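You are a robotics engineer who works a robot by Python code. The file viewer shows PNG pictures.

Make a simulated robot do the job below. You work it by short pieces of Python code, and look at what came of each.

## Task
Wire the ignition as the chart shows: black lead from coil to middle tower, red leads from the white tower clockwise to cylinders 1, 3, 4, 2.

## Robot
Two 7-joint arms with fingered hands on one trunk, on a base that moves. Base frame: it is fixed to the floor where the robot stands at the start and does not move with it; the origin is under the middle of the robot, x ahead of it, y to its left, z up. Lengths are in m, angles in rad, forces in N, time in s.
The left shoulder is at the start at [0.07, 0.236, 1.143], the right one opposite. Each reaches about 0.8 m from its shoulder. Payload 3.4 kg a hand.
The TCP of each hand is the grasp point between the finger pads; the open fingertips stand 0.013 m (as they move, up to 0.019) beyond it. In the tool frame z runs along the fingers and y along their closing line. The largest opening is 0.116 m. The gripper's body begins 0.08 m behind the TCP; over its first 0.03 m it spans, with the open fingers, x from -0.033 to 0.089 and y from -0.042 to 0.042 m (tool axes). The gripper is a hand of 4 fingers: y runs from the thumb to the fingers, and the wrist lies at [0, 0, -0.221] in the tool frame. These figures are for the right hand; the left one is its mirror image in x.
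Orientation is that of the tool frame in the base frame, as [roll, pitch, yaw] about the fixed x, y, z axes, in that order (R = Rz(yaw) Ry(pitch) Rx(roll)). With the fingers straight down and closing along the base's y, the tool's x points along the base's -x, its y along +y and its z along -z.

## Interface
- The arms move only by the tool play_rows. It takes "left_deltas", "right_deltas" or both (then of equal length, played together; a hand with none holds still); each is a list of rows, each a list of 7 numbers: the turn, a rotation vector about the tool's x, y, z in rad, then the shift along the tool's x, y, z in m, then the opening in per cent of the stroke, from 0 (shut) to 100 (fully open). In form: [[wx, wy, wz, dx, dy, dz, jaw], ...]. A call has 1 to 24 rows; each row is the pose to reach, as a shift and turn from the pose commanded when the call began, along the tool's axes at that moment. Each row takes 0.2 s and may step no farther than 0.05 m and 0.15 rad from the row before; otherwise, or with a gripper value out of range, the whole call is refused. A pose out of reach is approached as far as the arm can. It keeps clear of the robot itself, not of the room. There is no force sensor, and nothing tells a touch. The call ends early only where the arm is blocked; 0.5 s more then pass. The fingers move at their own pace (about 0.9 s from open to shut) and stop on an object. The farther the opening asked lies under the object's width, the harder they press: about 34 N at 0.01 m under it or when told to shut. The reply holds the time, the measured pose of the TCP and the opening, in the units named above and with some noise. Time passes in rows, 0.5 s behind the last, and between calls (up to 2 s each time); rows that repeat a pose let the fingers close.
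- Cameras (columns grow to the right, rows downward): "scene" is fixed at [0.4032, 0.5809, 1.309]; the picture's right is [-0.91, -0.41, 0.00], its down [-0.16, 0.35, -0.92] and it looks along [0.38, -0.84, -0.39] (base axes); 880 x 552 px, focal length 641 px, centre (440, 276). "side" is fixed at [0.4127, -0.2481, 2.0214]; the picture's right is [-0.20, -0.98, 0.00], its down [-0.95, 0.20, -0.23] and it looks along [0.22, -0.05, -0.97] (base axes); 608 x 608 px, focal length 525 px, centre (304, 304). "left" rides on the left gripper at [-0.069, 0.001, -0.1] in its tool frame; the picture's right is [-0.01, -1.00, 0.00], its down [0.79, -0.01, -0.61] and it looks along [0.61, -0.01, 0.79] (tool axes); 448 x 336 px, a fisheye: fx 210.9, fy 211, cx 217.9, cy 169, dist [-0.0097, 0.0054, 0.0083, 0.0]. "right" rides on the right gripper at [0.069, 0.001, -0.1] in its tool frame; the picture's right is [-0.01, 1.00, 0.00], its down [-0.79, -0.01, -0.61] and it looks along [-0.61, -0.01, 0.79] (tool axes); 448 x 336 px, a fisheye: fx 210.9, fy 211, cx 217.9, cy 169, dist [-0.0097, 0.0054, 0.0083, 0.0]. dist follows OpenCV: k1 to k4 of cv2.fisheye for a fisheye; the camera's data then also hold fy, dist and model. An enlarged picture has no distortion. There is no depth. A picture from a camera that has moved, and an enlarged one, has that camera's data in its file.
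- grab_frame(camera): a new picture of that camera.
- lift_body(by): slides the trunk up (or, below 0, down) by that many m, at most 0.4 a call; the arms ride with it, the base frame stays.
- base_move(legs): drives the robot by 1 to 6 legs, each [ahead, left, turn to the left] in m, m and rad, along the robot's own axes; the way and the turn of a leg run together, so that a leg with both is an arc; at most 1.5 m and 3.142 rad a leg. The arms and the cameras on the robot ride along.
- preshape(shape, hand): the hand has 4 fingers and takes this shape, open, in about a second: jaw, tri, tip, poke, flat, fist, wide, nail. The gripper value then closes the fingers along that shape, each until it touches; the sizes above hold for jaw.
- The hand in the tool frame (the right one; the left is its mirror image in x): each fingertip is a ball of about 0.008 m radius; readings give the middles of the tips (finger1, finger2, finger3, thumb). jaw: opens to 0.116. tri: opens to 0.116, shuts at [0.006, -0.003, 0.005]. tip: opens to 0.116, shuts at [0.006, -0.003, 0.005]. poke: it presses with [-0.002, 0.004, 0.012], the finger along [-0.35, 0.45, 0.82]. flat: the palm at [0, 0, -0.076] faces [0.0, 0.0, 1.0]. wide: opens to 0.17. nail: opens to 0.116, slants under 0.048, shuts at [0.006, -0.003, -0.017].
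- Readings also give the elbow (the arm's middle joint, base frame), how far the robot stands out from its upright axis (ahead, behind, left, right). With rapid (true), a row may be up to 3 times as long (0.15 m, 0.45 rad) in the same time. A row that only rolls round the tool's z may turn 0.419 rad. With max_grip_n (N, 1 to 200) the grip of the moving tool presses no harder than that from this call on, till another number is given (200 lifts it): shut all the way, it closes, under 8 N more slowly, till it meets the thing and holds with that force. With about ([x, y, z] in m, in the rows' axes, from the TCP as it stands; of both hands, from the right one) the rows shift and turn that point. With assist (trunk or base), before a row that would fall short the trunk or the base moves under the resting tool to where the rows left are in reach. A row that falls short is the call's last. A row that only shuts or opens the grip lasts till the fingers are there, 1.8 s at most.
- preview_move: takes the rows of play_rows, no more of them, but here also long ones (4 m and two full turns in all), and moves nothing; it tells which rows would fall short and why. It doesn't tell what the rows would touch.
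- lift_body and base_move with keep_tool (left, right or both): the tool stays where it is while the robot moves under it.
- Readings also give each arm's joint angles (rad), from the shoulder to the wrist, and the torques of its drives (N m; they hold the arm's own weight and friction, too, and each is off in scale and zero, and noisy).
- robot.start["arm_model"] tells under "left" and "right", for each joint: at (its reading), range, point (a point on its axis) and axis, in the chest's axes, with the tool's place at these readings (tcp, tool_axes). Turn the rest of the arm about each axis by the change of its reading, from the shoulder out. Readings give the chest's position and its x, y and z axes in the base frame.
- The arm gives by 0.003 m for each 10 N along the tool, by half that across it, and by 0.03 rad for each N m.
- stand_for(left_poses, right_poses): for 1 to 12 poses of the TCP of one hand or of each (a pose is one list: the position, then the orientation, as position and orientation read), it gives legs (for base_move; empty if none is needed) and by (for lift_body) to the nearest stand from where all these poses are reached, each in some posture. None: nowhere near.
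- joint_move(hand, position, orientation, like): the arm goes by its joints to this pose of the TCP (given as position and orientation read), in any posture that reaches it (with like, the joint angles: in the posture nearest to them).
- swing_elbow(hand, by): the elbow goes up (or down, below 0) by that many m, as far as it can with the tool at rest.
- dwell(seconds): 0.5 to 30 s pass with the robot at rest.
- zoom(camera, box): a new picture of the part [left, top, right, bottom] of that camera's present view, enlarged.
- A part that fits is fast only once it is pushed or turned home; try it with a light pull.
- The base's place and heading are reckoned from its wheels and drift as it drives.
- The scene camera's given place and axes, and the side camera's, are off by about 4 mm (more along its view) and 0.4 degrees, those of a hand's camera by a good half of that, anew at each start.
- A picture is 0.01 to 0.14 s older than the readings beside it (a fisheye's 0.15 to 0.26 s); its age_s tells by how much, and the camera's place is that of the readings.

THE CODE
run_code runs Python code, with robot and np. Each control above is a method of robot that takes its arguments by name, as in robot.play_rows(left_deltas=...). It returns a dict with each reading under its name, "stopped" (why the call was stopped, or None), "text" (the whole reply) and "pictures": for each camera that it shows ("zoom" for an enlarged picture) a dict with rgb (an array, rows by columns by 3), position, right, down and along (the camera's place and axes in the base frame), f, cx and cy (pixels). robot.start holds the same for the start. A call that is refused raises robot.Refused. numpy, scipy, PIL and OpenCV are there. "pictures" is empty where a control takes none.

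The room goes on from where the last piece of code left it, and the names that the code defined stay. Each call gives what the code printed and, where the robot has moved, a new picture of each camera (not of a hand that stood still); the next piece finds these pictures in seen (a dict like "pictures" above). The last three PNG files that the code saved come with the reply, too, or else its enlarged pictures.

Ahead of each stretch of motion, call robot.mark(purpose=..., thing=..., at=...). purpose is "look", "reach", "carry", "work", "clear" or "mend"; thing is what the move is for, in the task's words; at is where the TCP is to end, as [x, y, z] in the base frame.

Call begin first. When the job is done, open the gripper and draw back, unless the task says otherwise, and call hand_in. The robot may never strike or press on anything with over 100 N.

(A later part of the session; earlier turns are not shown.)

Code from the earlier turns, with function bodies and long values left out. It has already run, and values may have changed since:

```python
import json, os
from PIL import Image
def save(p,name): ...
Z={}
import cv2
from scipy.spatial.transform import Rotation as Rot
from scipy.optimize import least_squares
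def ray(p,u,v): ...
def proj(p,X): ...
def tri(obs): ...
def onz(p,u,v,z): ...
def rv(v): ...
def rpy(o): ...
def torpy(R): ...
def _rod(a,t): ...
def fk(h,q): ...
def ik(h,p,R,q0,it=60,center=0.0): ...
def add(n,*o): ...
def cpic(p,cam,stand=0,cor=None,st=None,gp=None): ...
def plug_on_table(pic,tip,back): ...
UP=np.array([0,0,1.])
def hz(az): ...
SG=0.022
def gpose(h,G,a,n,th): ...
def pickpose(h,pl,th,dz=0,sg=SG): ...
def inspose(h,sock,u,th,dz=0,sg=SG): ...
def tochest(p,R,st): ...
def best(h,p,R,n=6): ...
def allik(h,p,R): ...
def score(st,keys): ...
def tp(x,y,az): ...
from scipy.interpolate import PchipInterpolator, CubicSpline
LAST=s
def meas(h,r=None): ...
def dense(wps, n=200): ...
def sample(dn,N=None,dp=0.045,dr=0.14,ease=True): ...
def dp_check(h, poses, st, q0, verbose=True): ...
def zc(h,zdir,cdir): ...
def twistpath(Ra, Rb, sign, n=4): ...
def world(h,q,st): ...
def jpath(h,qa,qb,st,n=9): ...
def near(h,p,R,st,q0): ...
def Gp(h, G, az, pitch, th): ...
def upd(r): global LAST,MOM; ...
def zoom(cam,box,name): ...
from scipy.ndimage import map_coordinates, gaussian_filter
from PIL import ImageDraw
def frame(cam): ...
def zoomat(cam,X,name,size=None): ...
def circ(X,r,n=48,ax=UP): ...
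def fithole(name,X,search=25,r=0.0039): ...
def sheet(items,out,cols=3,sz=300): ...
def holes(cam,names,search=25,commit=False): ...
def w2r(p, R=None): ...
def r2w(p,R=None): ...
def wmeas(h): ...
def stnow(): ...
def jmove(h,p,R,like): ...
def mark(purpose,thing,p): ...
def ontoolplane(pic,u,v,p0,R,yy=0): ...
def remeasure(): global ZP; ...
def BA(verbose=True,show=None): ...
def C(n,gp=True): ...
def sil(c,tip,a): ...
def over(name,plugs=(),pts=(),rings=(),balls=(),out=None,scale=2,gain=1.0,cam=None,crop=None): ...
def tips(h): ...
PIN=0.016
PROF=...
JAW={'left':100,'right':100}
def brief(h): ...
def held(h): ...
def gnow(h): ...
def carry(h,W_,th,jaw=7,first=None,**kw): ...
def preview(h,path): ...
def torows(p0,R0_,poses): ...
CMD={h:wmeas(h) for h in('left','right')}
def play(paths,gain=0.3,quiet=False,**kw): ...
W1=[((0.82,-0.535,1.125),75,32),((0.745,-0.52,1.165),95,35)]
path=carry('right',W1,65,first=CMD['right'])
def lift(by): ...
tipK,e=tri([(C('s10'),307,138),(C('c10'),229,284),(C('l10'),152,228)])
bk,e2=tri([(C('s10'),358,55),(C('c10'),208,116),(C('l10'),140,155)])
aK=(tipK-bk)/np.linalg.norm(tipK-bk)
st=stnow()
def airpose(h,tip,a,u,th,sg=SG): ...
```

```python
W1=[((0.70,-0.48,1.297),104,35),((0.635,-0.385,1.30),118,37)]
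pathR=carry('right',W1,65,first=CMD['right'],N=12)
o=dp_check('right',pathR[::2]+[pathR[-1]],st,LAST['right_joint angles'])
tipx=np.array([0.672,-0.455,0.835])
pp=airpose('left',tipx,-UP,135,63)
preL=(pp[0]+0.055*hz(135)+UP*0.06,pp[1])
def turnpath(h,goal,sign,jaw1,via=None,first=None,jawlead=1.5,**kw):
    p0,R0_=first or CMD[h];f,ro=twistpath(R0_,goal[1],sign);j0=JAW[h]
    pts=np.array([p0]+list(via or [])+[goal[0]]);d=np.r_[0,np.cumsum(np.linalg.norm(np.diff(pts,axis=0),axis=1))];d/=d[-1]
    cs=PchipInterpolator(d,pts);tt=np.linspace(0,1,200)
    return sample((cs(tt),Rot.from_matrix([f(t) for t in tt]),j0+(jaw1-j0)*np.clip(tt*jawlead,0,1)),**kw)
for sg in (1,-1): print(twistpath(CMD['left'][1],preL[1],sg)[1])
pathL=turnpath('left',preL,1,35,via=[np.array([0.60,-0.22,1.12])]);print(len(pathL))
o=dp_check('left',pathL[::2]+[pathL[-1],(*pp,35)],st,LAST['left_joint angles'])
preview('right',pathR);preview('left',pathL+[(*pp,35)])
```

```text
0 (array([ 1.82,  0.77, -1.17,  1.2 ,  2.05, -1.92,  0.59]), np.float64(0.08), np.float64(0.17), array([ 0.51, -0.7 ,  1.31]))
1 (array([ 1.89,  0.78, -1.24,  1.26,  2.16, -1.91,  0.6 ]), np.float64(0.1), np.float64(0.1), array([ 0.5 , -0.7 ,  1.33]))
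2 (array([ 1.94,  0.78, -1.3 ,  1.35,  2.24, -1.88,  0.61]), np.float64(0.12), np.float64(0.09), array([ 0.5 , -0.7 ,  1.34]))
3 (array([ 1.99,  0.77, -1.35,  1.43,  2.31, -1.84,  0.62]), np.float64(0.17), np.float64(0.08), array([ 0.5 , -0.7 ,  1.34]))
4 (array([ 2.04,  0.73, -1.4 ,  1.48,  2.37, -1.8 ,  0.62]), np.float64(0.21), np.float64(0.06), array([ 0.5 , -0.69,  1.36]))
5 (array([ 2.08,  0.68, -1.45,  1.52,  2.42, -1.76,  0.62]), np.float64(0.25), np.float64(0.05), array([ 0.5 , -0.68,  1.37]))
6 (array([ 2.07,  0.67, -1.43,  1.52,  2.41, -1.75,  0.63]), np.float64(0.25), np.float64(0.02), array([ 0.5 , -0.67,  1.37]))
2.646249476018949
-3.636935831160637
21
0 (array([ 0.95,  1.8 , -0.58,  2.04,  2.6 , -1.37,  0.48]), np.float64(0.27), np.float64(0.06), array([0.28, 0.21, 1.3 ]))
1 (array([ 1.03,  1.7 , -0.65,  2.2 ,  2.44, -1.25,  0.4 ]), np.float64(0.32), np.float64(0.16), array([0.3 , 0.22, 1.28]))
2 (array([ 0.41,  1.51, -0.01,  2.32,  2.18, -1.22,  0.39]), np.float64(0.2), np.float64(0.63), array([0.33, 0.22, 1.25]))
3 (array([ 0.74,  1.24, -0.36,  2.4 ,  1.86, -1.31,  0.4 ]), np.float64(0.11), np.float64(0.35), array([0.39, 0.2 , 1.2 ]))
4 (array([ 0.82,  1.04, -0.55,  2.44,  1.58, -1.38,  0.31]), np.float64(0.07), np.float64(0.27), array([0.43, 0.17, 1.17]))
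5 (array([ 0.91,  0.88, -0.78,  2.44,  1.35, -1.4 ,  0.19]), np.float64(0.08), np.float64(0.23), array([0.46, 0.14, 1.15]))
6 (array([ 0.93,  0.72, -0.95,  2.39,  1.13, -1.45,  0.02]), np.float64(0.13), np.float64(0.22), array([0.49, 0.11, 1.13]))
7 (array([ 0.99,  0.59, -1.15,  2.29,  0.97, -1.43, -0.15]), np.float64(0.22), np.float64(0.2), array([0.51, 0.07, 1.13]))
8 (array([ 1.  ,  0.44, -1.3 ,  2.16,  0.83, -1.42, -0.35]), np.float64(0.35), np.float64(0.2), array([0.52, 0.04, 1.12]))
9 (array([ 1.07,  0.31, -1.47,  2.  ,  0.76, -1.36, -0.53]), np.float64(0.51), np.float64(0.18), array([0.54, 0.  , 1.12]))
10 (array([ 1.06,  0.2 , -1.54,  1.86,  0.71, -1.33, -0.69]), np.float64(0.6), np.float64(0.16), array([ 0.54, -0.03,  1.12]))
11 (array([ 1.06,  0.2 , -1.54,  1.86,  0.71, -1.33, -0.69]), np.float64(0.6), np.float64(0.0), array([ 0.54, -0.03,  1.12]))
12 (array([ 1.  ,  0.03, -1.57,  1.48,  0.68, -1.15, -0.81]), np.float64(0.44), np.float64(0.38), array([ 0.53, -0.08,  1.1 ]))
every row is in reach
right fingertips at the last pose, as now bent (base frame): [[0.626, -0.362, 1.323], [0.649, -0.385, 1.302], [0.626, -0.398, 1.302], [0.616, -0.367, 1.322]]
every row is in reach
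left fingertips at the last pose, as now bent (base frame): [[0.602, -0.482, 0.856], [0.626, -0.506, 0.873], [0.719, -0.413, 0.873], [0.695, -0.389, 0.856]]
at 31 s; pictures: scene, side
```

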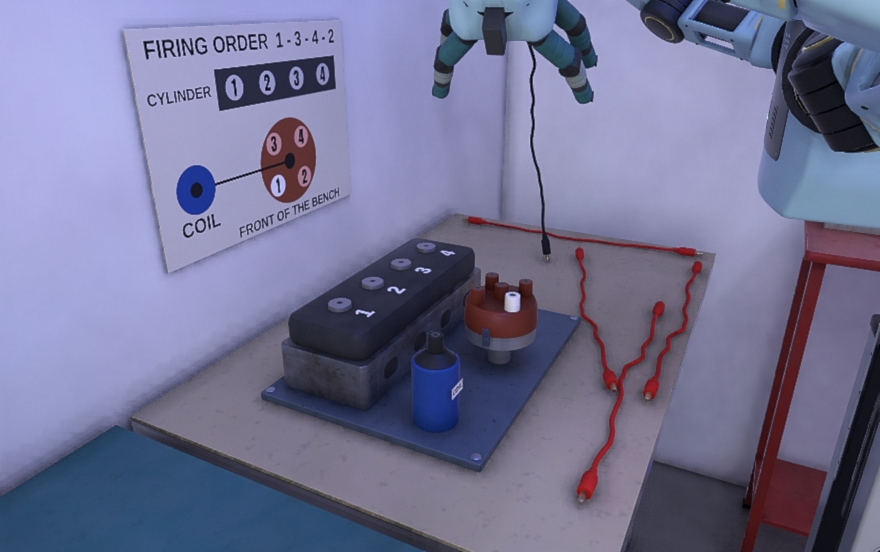

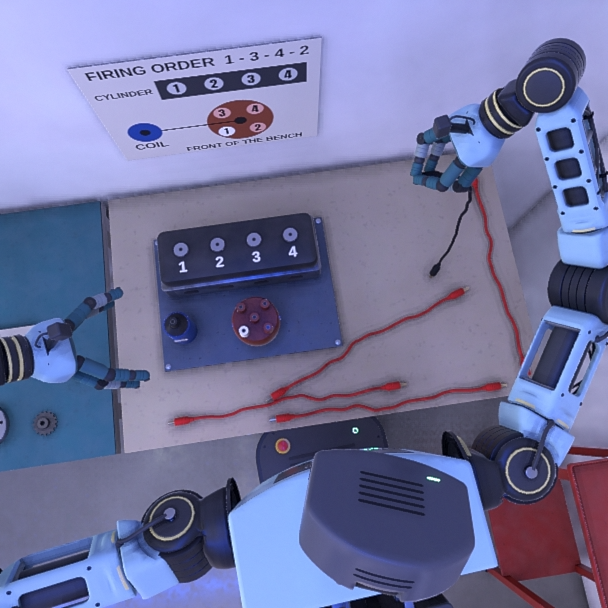

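```python
pathL=turnpath('left',preL,1,38,via=[np.array([0.635,-0.21,1.12])])
pathR=carry('right',W1,65,first=CMD['right'],N=len(pathL)-4)
mark('reach','black lead',pp[0])
r=play({'left':pathL,'right':pathR})
```

```text
err [-0.0021 -0.0011  0.0003] [-0.0008  0.0012  0.0007]
left t 36.2 p [ 0.6175 -0.4036  0.9291] rpy [ 3.14  -0.471 -0.784] gap 0.0439 q [ 1.11   0.208 -1.588  1.88   0.733 -1.302 -0.648] tq [9.86, -1.74, 5.68, 2.83, -0.38, 0.02, -0.01] chest z 1.2524
  tips [[-0.019, 0.0302, 0.005], [0.0181, 0.0298, 0.0053], [0.0191, -0.0299, 0.0049], [-0.0186, -0.0296, 0.0034]]
err [-0.0007 -0.0013  0.0006] [-0.0009  0.0001  0.0038]
right t 36.2 p [ 0.6275 -0.3735  1.3139] rpy [-3.141 -0.488  2.063] gap 0.0123 q [ 1.838  0.613 -1.098  1.543  2.241 -1.88   0.77 ] tq [13.84, -1.07, 6.79, -0.54, 0.29, 0.48, 0.09] chest z 1.2524
  tips [[0.0193, 0.0041, 0.0], [-0.0185, 0.0139, 0.004], [-0.0186, -0.0129, 0.0038], [0.019, -0.0074, 0.0013]]
at 36 s; pictures: scene, right, left, side
```

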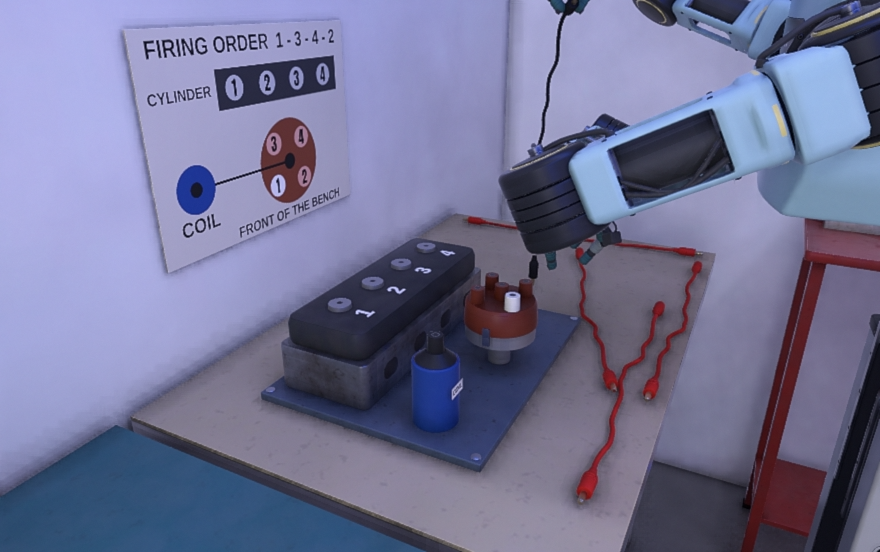

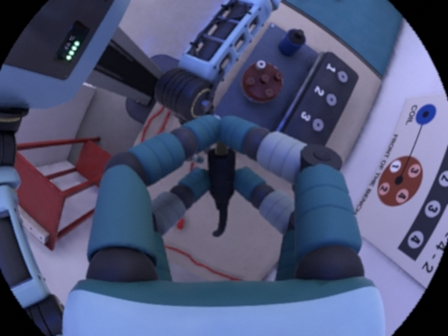

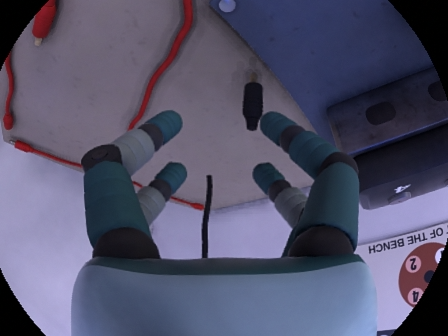

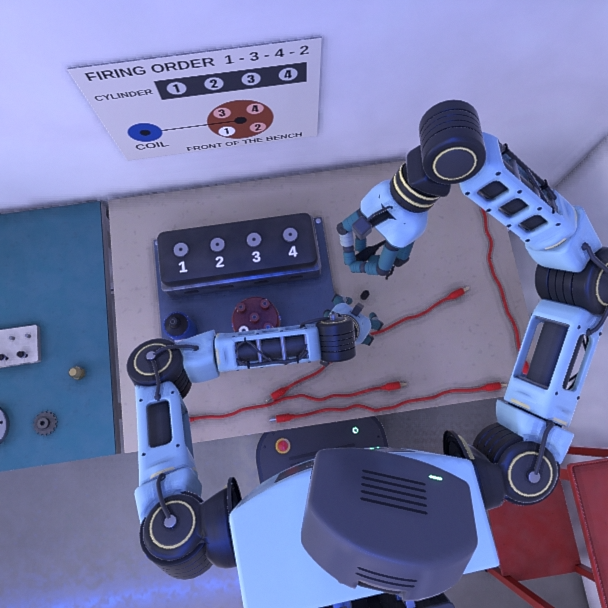

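```python
X=tipx+UP*0.03
zoomat('scene',X,'c11');zoomat('side',X,'s11');zoomat('left',X,'l11',170)
```

```text
at 39 s; pictures: c11.png, s11.png, l11.png
```

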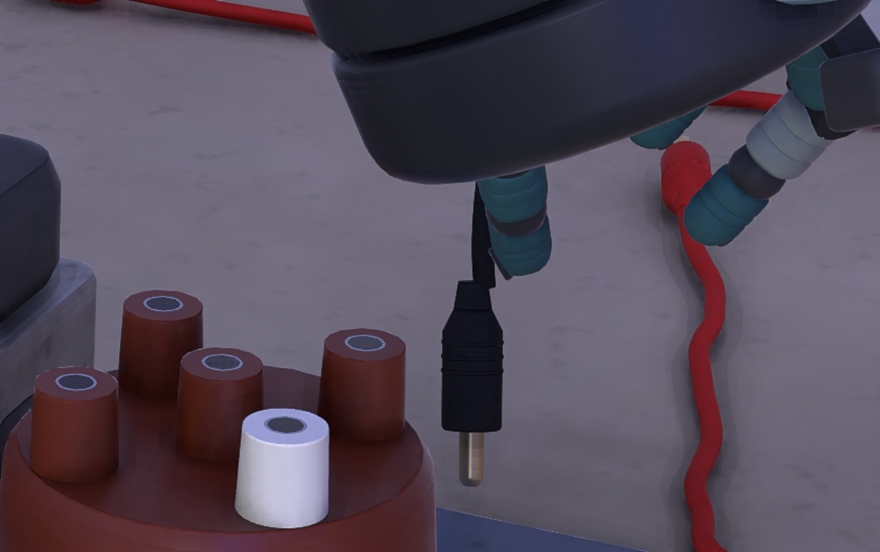

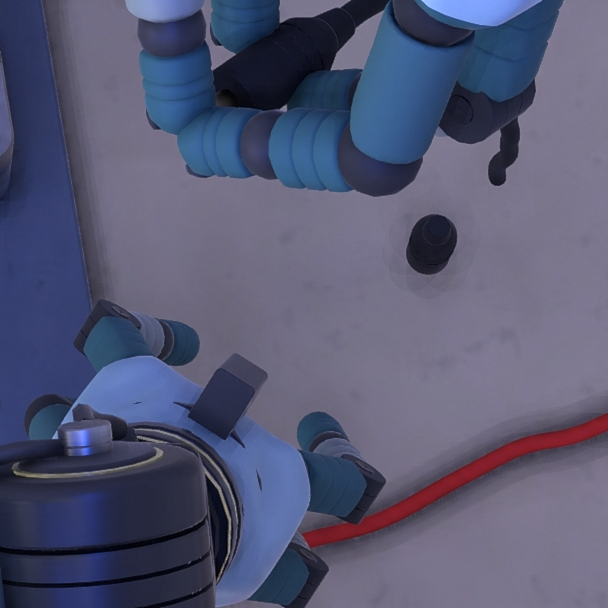

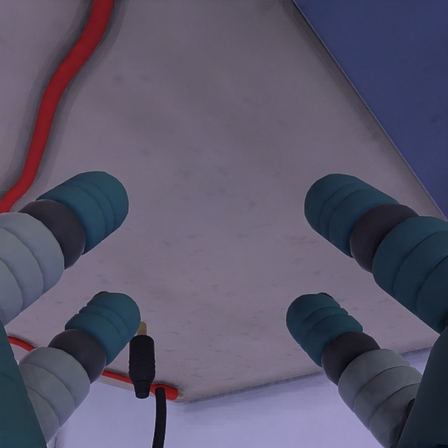

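```python
ims=[]
for k in range(8):
    r=upd(robot.dwell(seconds=0.5))
    a=zoom('left',[120,30,320,230],'tmpl');b=zoom('scene',[470,225,616,317],'tmpc')
    ims.append((Image.fromarray(a['rgb']).resize((224,224)),Image.fromarray(b['rgb']).resize((352,220)),r['time']))
sh=Image.new('RGB',(576*2,224*4))
for k,(a,b,t) in enumerate(ims):
    sh.paste(a,(576*(k%2),224*(k//2)));sh.paste(b,(576*(k%2)+224,224*(k//2)));ImageDraw.Draw(sh).text((576*(k%2)+3,224*(k//2)+3),str(t),fill='yellow')
os.remove('tmpl.png');os.remove('tmpc.png');sh.save('sheet.png')
```

```text
at 49 s; pictures: scene, side, sheet.png
```

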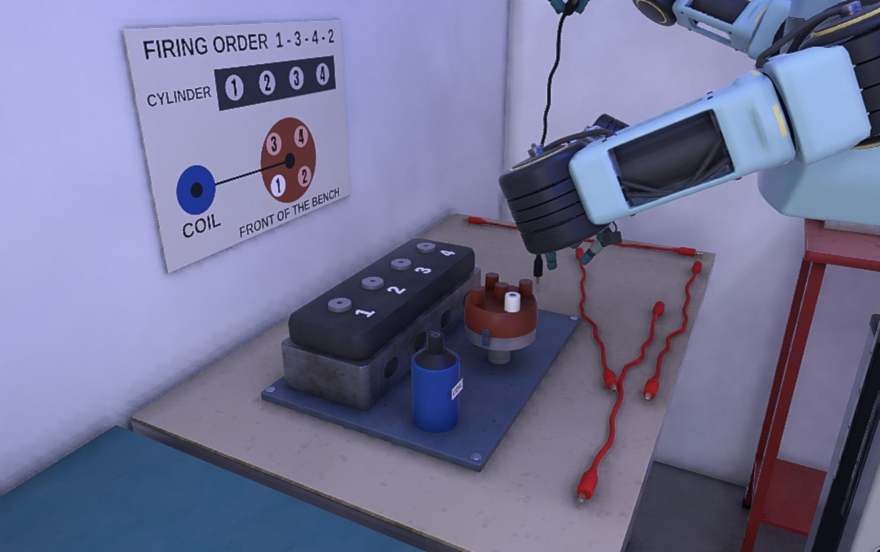

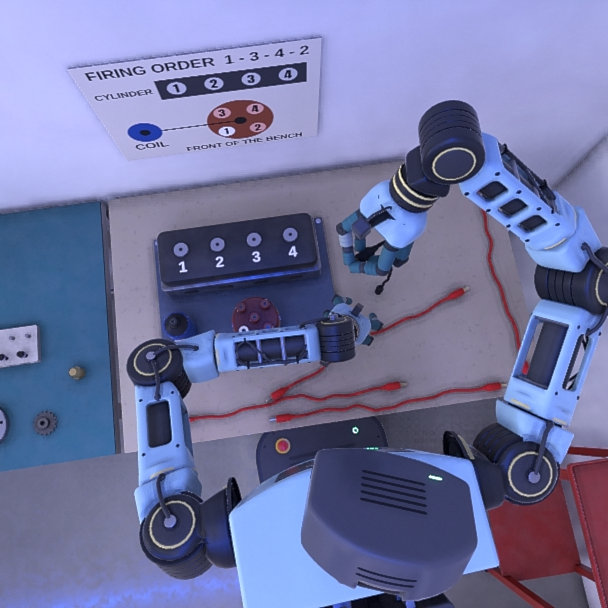

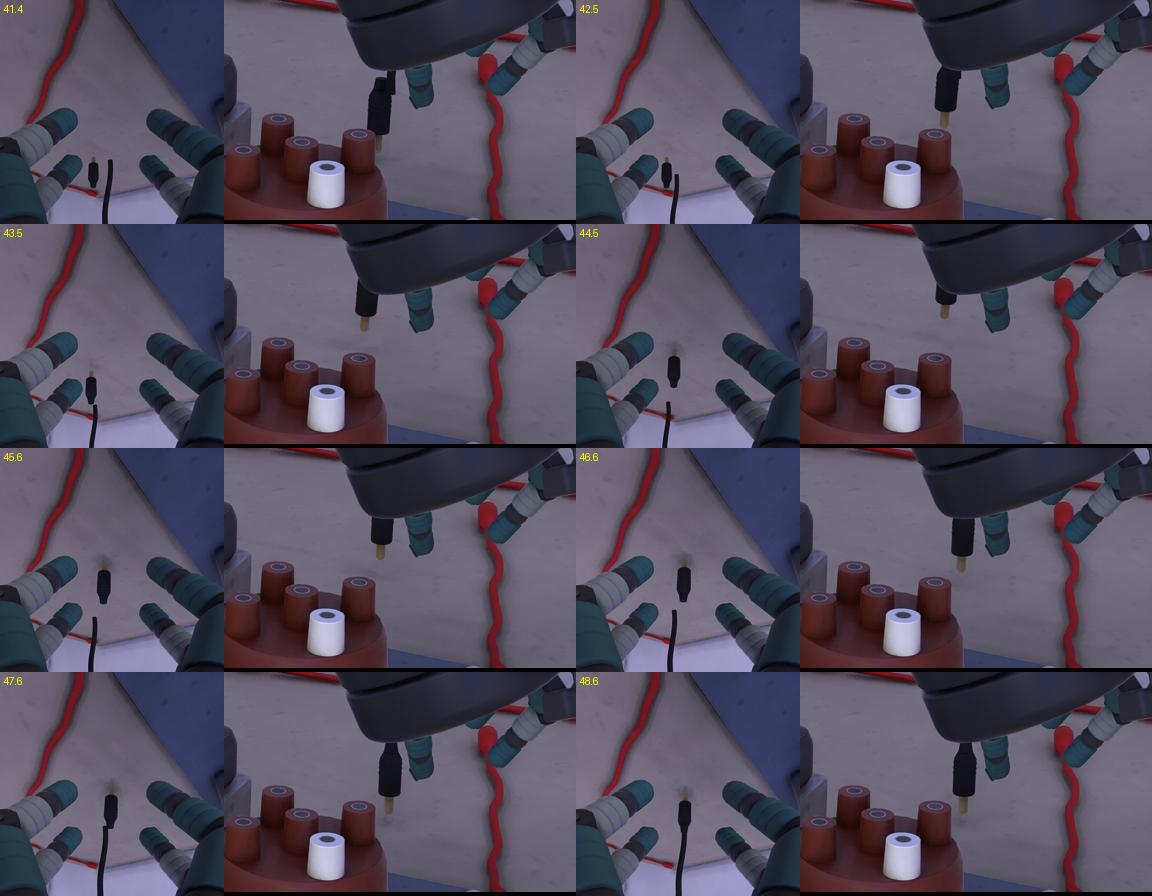

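```python
zoomat('scene',X,'c12');zoomat('left',X,'l12',100);zoomat('side',X,'s12')
```

```text
at 51 s; pictures: c12.png, l12.png, s12.png
```

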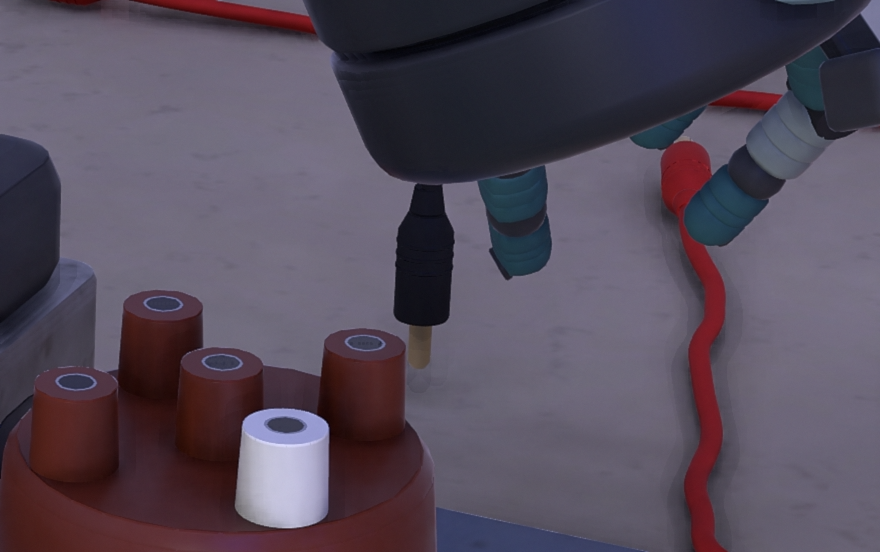

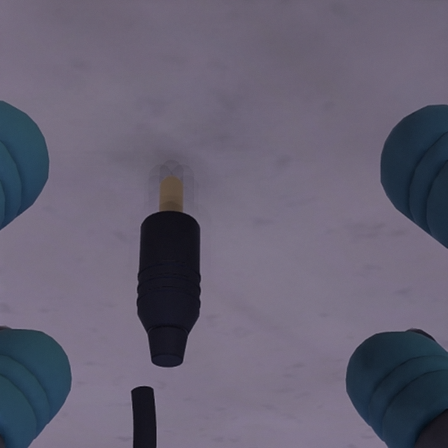

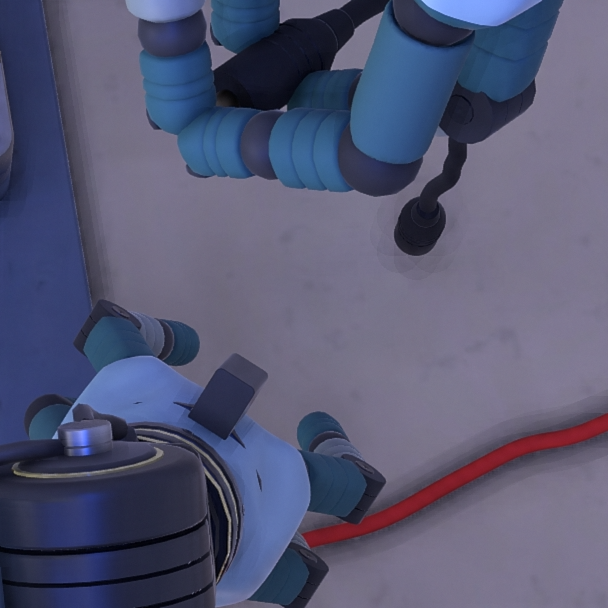

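```python
p,R=CMD['right']
mark('carry','black lead',p-UP*0.009)
r=play({'right':[(p-UP*z,R,7) for z in (0.004,0.007,0.009)]},quiet=True)
```

```text
err [ 0.0008  0.0011 -0.0006] [ 0.0008 -0.0004  0.0011]
at 53 s; pictures: scene, right, side
```

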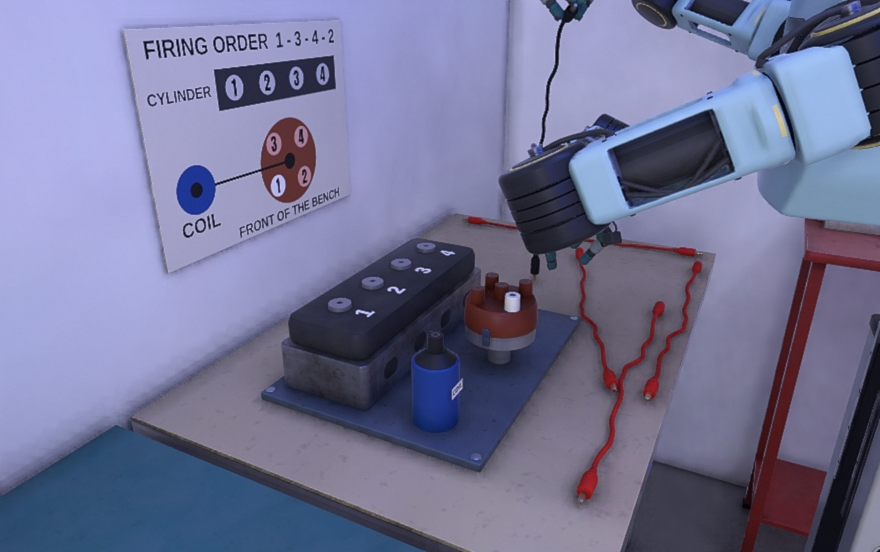

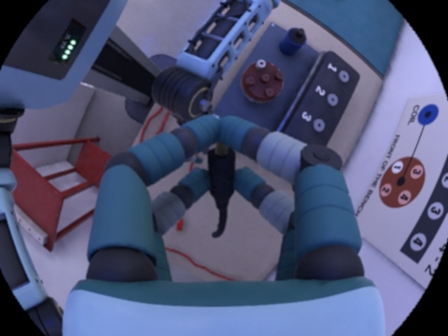

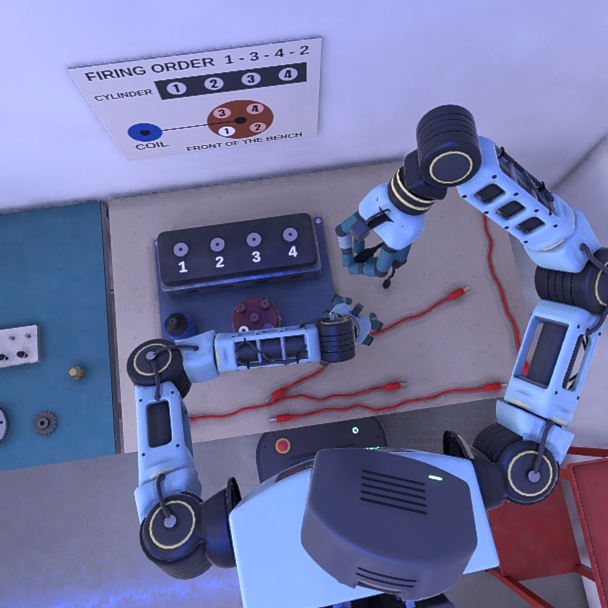

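```python
zoomat('scene',X,'c13');zoomat('left',X,'l13',100);zoomat('side',X,'s13')
```

```text
at 55 s; pictures: c13.png, l13.png, s13.png
```

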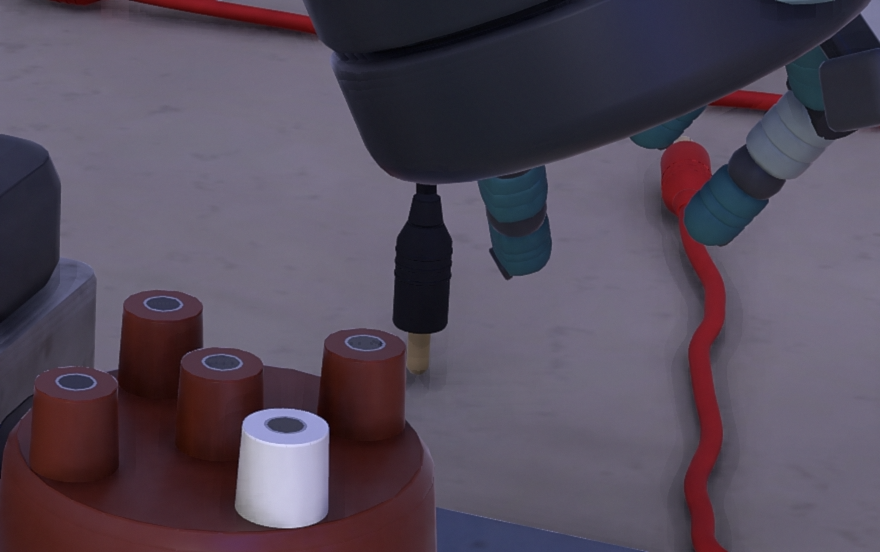

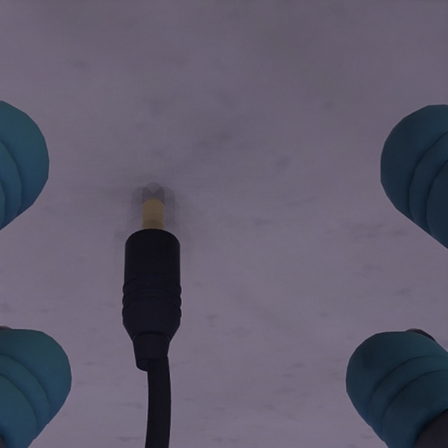

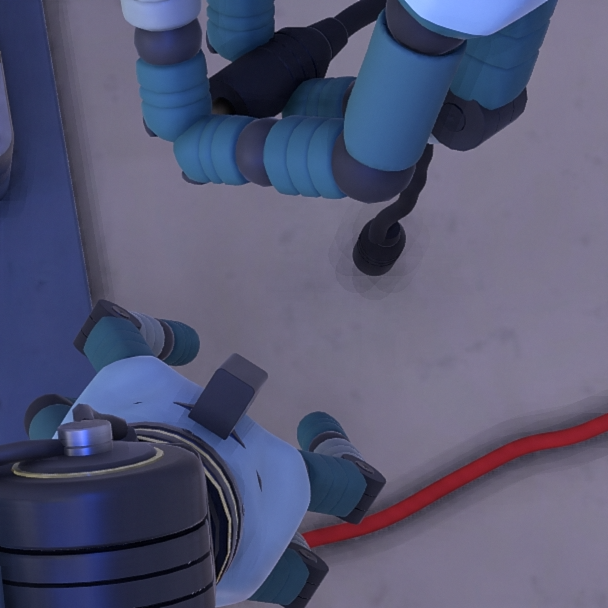

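```python
print(tri([(C('c13'),418,372),(C('l13'),154,199)]),tri([(C('c13'),422,281),(C('l13'),152,282),(C('s13'),380,249)]))
print(tri([(C('c12'),420,366),(C('l12'),171,178)]),tri([(C('c12'),424,272),(C('l12'),170,270),(C('s12'),420,227)]))
zoomat('scene',X,'c14');zoomat('left',X,'l14',100);zoomat('side',X,'s14')
```

```text
(array([ 0.6934, -0.507 ,  0.8129]), [0.0039, 0.0039]) (array([ 0.6888, -0.4939,  0.8508]), [0.0042, 0.0057, 0.0032])
(array([ 0.6869, -0.4907,  0.82  ]), [0.001, 0.001]) (array([ 0.6965, -0.5074,  0.8434]), [0.005, 0.0052, 0.0031])
at 58 s; pictures: c14.png, l14.png, s14.png
```

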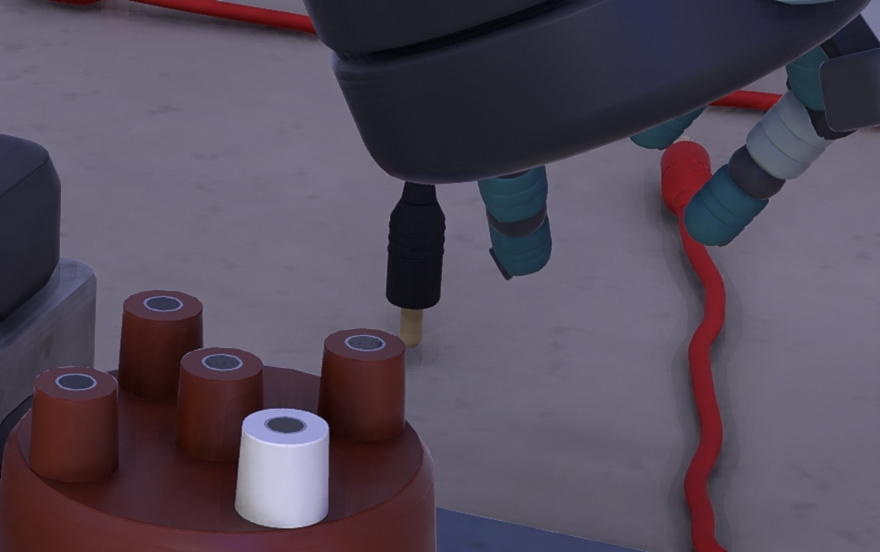

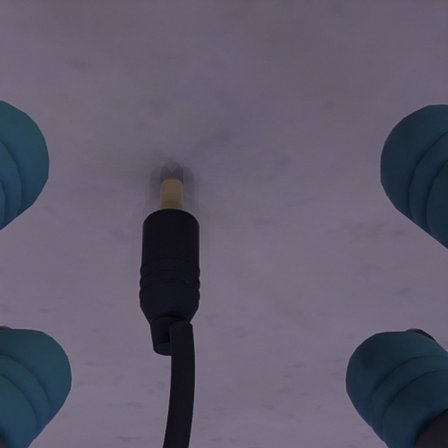

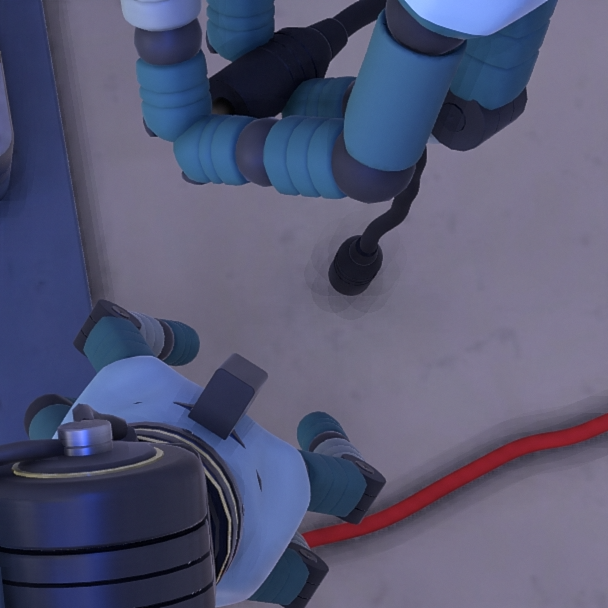

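```python
print(tri([(C('c13'),420,272),(C('s13'),385,248)]))
p,R=CMD['right']
mark('carry','black lead',p-UP*0.010)
r=play({'right':[(p-UP*z,R,7) for z in (0.004,0.007,0.010)]},quiet=True)
```

```text
(array([ 0.69  , -0.4937,  0.8494]), [0.001, 0.001])
err [-0.001  -0.0007  0.0007] [ 0.0005 -0.0002  0.0008]
at 59 s; pictures: scene, right, side
```

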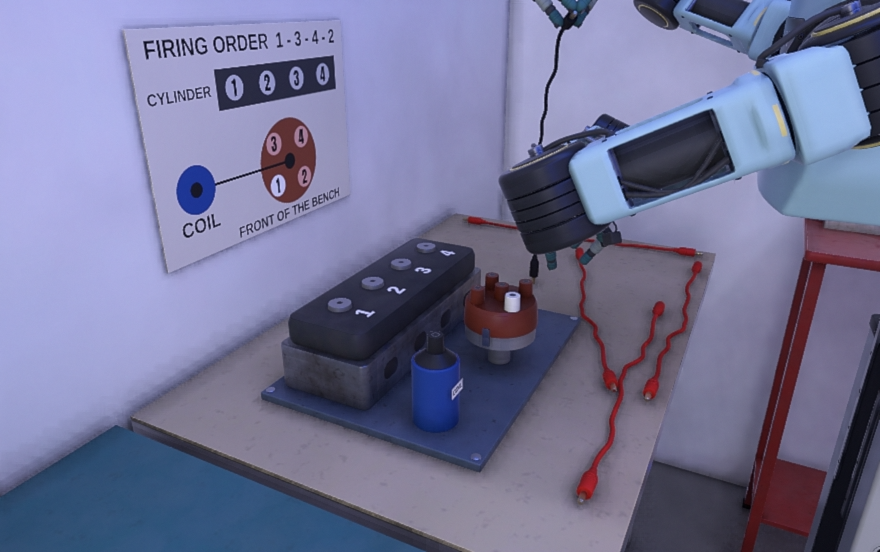

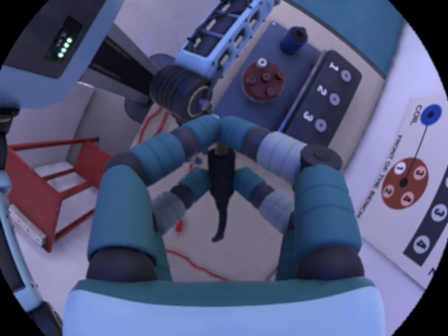

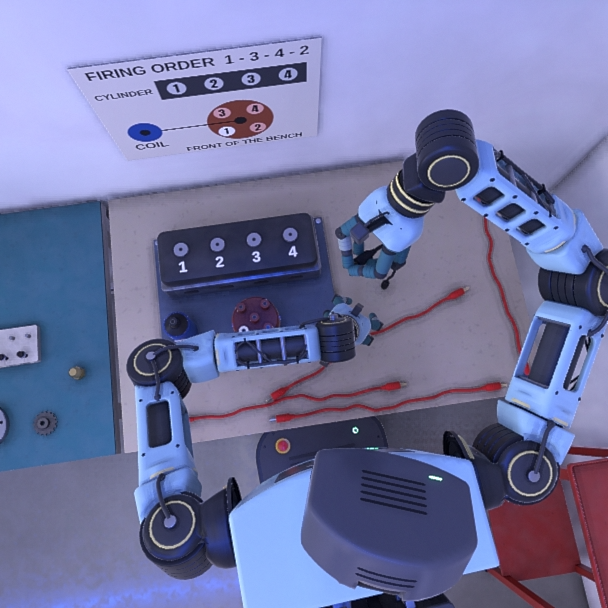

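```python
zoomat('scene',X,'c15');zoomat('left',X,'l15',100);zoomat('side',X,'s15')
```

```text
at 61 s; pictures: c15.png, l15.png, s15.png
```

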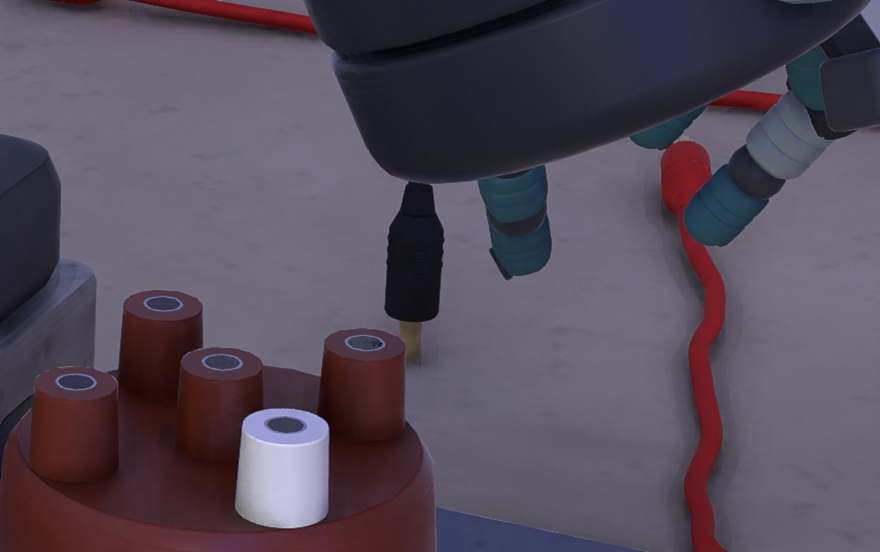

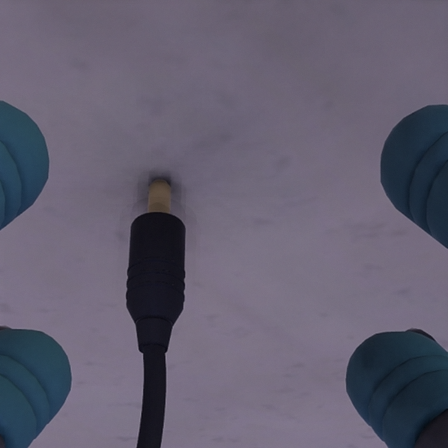

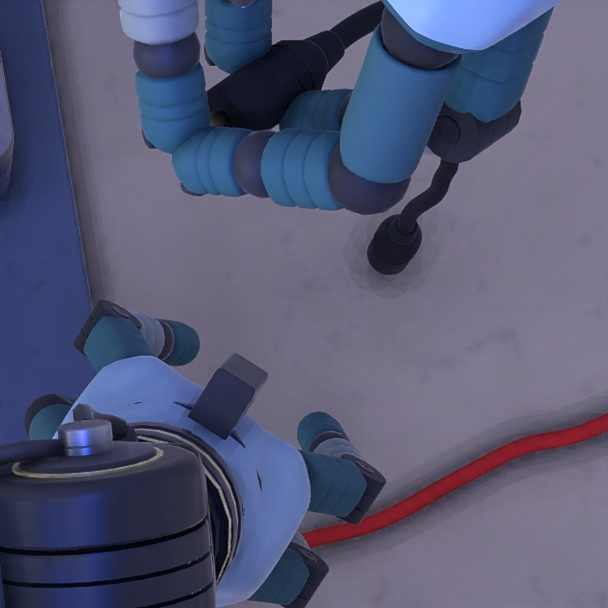

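```python
def sil(c,tip,a,n=60):
    out={}
    for k,pr in PROF.items():
        pts=np.vstack([proj(c,circ(tip-a*s_,r_,n,a)) for s_,r_ in pr])
        out[k]=pts[cv2.convexHull(pts.astype(np.float32),returnPoints=False)[:,0]]
    return out
def sdist(poly,q):
    A=poly;B=np.roll(poly,-1,0);E=B-A;L2=(E**2).sum(1)+1e-12
    t=np.clip(((q[:,None]-A)*E).sum(2)/L2,0,1);d=np.linalg.norm(q[:,None]-(A+t[...,None]*E),axis=2).min(1)
    cr=E[None,:,0]*(q[:,None,1]-A[None,:,1])-E[None,:,1]*(q[:,None,0]-A[None,:,0])
    return np.where((cr>=-1e-9).all(1)|(cr<=1e-9).all(1),-d,d)
def isplug(c,kind,part):
    R_,G_,B_=c[...,0],c[...,1],c[...,2]
    if part=='pin': return (R_>=G_*0.97)&(R_<G_*1.5)&(R_>B_*0.95)
    if kind=='red': return (R_>2.0*G_)&(R_>1.6*B_)
    return (c.mean(-1)<62)&(G_<R_*1.3+3)&(R_<G_*1.3+3)
def edges(name,c,tip,a,kind,win):
    im=gaussian_filter(Z[name]['rgb'].astype(float),(0.6,0.6,0));S=sil(c,tip,a);out=[]
    ppm=c['f']/((tip-c['position'])@c['along'])/1000;w=max(2.5,win*ppm);ts=np.arange(-w,w+.01,0.25)
    for k,poly in S.items():
        cl=np.vstack([poly,poly[:1]]);d=np.r_[0,np.cumsum(np.linalg.norm(np.diff(cl,axis=0),axis=1))];u=np.arange(0,d[-1],max(2.5,0.8*ppm))
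        f=lambda u:np.c_[np.interp(u%d[-1],d,cl[:,0]),np.interp(u%d[-1],d,cl[:,1])]
        q=f(u);tg=f(u+1)-f(u-1);n=np.c_[tg[:,1],-tg[:,0]];n/=np.linalg.norm(n,axis=1)[:,None];n*=np.sign(((q-poly.mean(0))*n).sum(1))[:,None]
        ok=np.ones(len(q),bool)
        for k2,p2 in S.items():
            if k2!=k: ok&=sdist(p2,q)>1.0*ppm
        if k=='rel': ok&=np.linalg.norm(q-proj(c,tip-a*0.0595),axis=1)>4.3*ppm
        for q_,n_ in zip(q[ok],n[ok]):
            if not(w+3<q_[0]<im.shape[1]-w-3 and w+3<q_[1]<im.shape[0]-w-3): continue
            sm=lambda tt:np.stack([map_coordinates(im[...,ch],(q_+np.outer(tt,n_)-0.5)[:,::-1].T,order=1) for ch in range(3)],-1)
            g=np.linalg.norm(sm(ts+0.75)-sm(ts-0.75),axis=1)*isplug(sm(ts-2.2),kind,k)*(1-0.3*np.abs(ts)/w)
            if k!='pin' and kind=='red': g=g*(~isplug(sm(ts+2.2),kind,k))
            i=g.argmax()
            if g[i]>6 and 0<i<len(ts)-1: out.append((k,q_+ts[i]*n_,min(g[i]/25,1.0)))
    return out,ppm
def fitplug(names,tip,a,kind,wins=(2.0,1.0,0.6),cams=None,prior=(0.003,0.1),wt=None,verbose=True):
    cams=cams or {n:C(n) for n in names};t0,a0=tip.copy(),a.copy();b1=np.cross(a0,[1,.2,.1]);b1/=np.linalg.norm(b1);b2=np.cross(a0,b1);x=np.zeros(5)
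    def un(x):
        a=a0+x[3]*b1+x[4]*b2;a/=np.linalg.norm(a);return t0-0.03*a0+x[:3]+0.03*a,a
    for win in wins:
        E={n:edges(n,cams[n],*un(x),kind,win) for n in names}
        def res(x):
            r=[]
            for n in names:
                S=sil(cams[n],*un(x));e,ppm=E[n]
                for k in S:
                    q=[(v[1],v[2]) for v in e if v[0]==k]
                    if q: r+=list(sdist(S[k],np.array([v[0] for v in q]))*np.array([v[1] for v in q])/max(0.6,0.15*ppm)*(wt or {}).get(n,1))
            return np.r_[r,x[:3]/prior[0],x[3:]/prior[1]]
        def jac(x):
            r0=res(x);h=np.array([5e-5]*3+[2e-3]*2);return np.array([(res(x+h[i]*np.eye(5)[i])-r0)/h[i] for i in range(5)]).T
        o=least_squares(res,x,jac=jac,x_scale=[.001]*3+[.03]*2,loss='cauchy',f_scale=1.2,max_nfev=15);x=o.x
    t,a=un(x)
    if verbose: print('plug tip',t,'axis',a,'n',{n:len(E[n][0]) for n in names},'med',np.median(np.abs(o.fun)).round(2))
    return t,a
def montage(ims,out,h=450):
    ims=[i.resize((int(i.width*h/i.height),h),Image.BICUBIC) for i in ims];m=Image.new('RGB',(sum(i.width for i in ims),h));x=0
    for i in ims:m.paste(i,(x,0));x+=i.width
    m.save(out)
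def views(names,t,a,out='v.png',rings=(),half=0.045,cams=None,gain=1.4,h=450,ctr=None):
    ims=[]
    for n in names:
        c=(cams or {}).get(n) or C(n);X=t-0.025*a if ctr is None else ctr;uv=proj(c,X);w=half*c['f']/((X-c['position'])@c['along'])
        ims.append(over(n,[(t,a)],rings=rings,out='none',scale=3,gain=gain,cam=c,crop=(uv[0]-w*0.8,uv[1]-w,uv[0]+w*0.8,uv[1]+w)))
    montage(ims,out,h)
t,e=tri([(C('c15'),409,361),(C('l15'),160,180)]);b,e2=tri([(C('c15'),419,183),(C('l15'),153,345),(C('s15'),405,226)])
print(t,e,b,e2)
a=(t-b)/np.linalg.norm(t-b);t=b+a*0.0585
t,a=fitplug(['c15','l15','s15'],t,a,'black');views(['c15','l15','s15'],t,a)
```

```text
[ 0.692  -0.5003  0.8152] [0.0008, 0.0008] [ 0.6914 -0.4984  0.8754] [0.0016, 0.0019, 0.0009]
plug tip [ 0.693  -0.5018  0.8147] axis [-0.0056  0.0143 -0.9999] n {'c15': 131, 'l15': 140, 's15': 15} med 0.38
at 61 s; pictures: v.png
```

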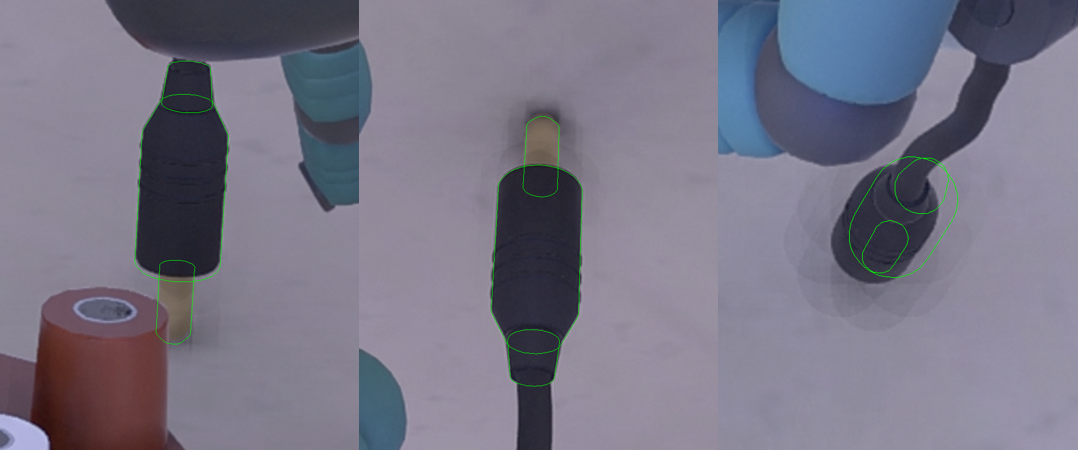

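```python
t,a=fitplug(['c15','s15'],np.array([0.6915,-0.4975,0.817]),a,'black');views(['c15','l15','s15'],t,a)
tK,aK=t,a
pp=airpose('left',t,a,133,63,sg=0.021)
p,R=CMD['left'];stop=pp[0]+0.030*hz(133)+UP*0.010
path=sample(dense([(p,R,38),(stop,pp[1],34)]),dp=0.035)
print(len(path));o=dp_check('left',path+[(*pp,34)],stnow(),LAST['left_joint angles'])
```

```text
plug tip [ 0.692  -0.4977  0.8175] axis [-0.0003  0.0021 -1.    ] n {'c15': 131, 's15': 56} med 0.41
4
0 (array([ 1.1 ,  0.17, -1.6 ,  1.79,  0.73, -1.26, -0.68]), np.float64(0.57), np.float64(0.09), array([ 0.54, -0.04,  1.13]))
1 (array([ 1.04,  0.09, -1.59,  1.64,  0.7 , -1.21, -0.75]), np.float64(0.5), np.float64(0.15), array([ 0.54, -0.06,  1.11]))
2 (array([ 0.99,  0.01, -1.57,  1.47,  0.68, -1.15, -0.83]), np.float64(0.41), np.float64(0.17), array([ 0.53, -0.08,  1.1 ]))
3 (array([ 0.97, -0.03, -1.56,  1.39,  0.67, -1.12, -0.87]), np.float64(0.37), np.float64(0.08), array([ 0.52, -0.1 ,  1.1 ]))
4 (array([ 0.95, -0.15, -1.53,  1.18,  0.69, -1.06, -0.97]), np.float64(0.26), np.float64(0.21), array([ 0.52, -0.13,  1.1 ]))
at 61 s; pictures: v.png
```

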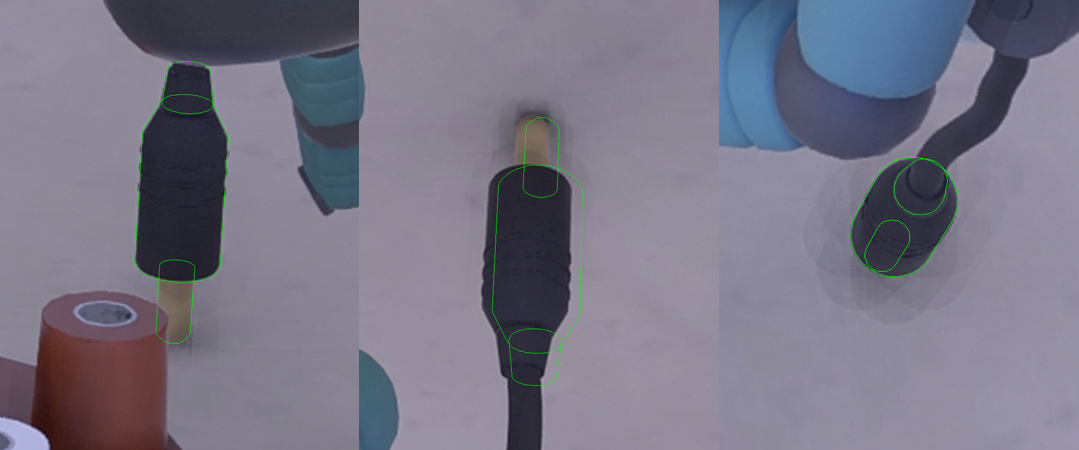

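```python
path=sample(dense([(p,R,38),(stop,pp[1],34),(*pp,34)]),dp=0.032)
mark('reach','black lead',pp[0])
r=play({'left':path})
X=tK+UP*0.03
zoomat('scene',X,'c16');zoomat('left',X,'l16',150);zoomat('side',X,'s16')
over('c16',[(tK,aK)],balls=tips('left'),scale=1,gain=1.3);over('l16',[(tK,aK)],balls=tips('left'),gain=1.3);over('s16',[(tK,aK)],balls=tips('left'),scale=1,gain=1.3)
```

```text
err [-0.0034  0.001  -0.0021] [0.0048 0.0029 0.0015]
left t 63.8 p [ 0.6754 -0.4827  0.8483] rpy [-3.139 -0.464 -0.82 ] gap 0.0394 q [ 1.021 -0.147 -1.628  1.185  0.761 -1.021 -0.897] tq [11.53, -4.96, 5.15, 2.09, -0.21, 0.2, -0.09] chest z 1.2526
  tips [[-0.0193, 0.0286, 0.0049], [0.0192, 0.0283, 0.0056], [0.0194, -0.0268, 0.0053], [-0.0187, -0.0274, 0.0052]]
at 65 s; pictures: scene, left, side, c16_o.png, l16_o.png, s16_o.png
```

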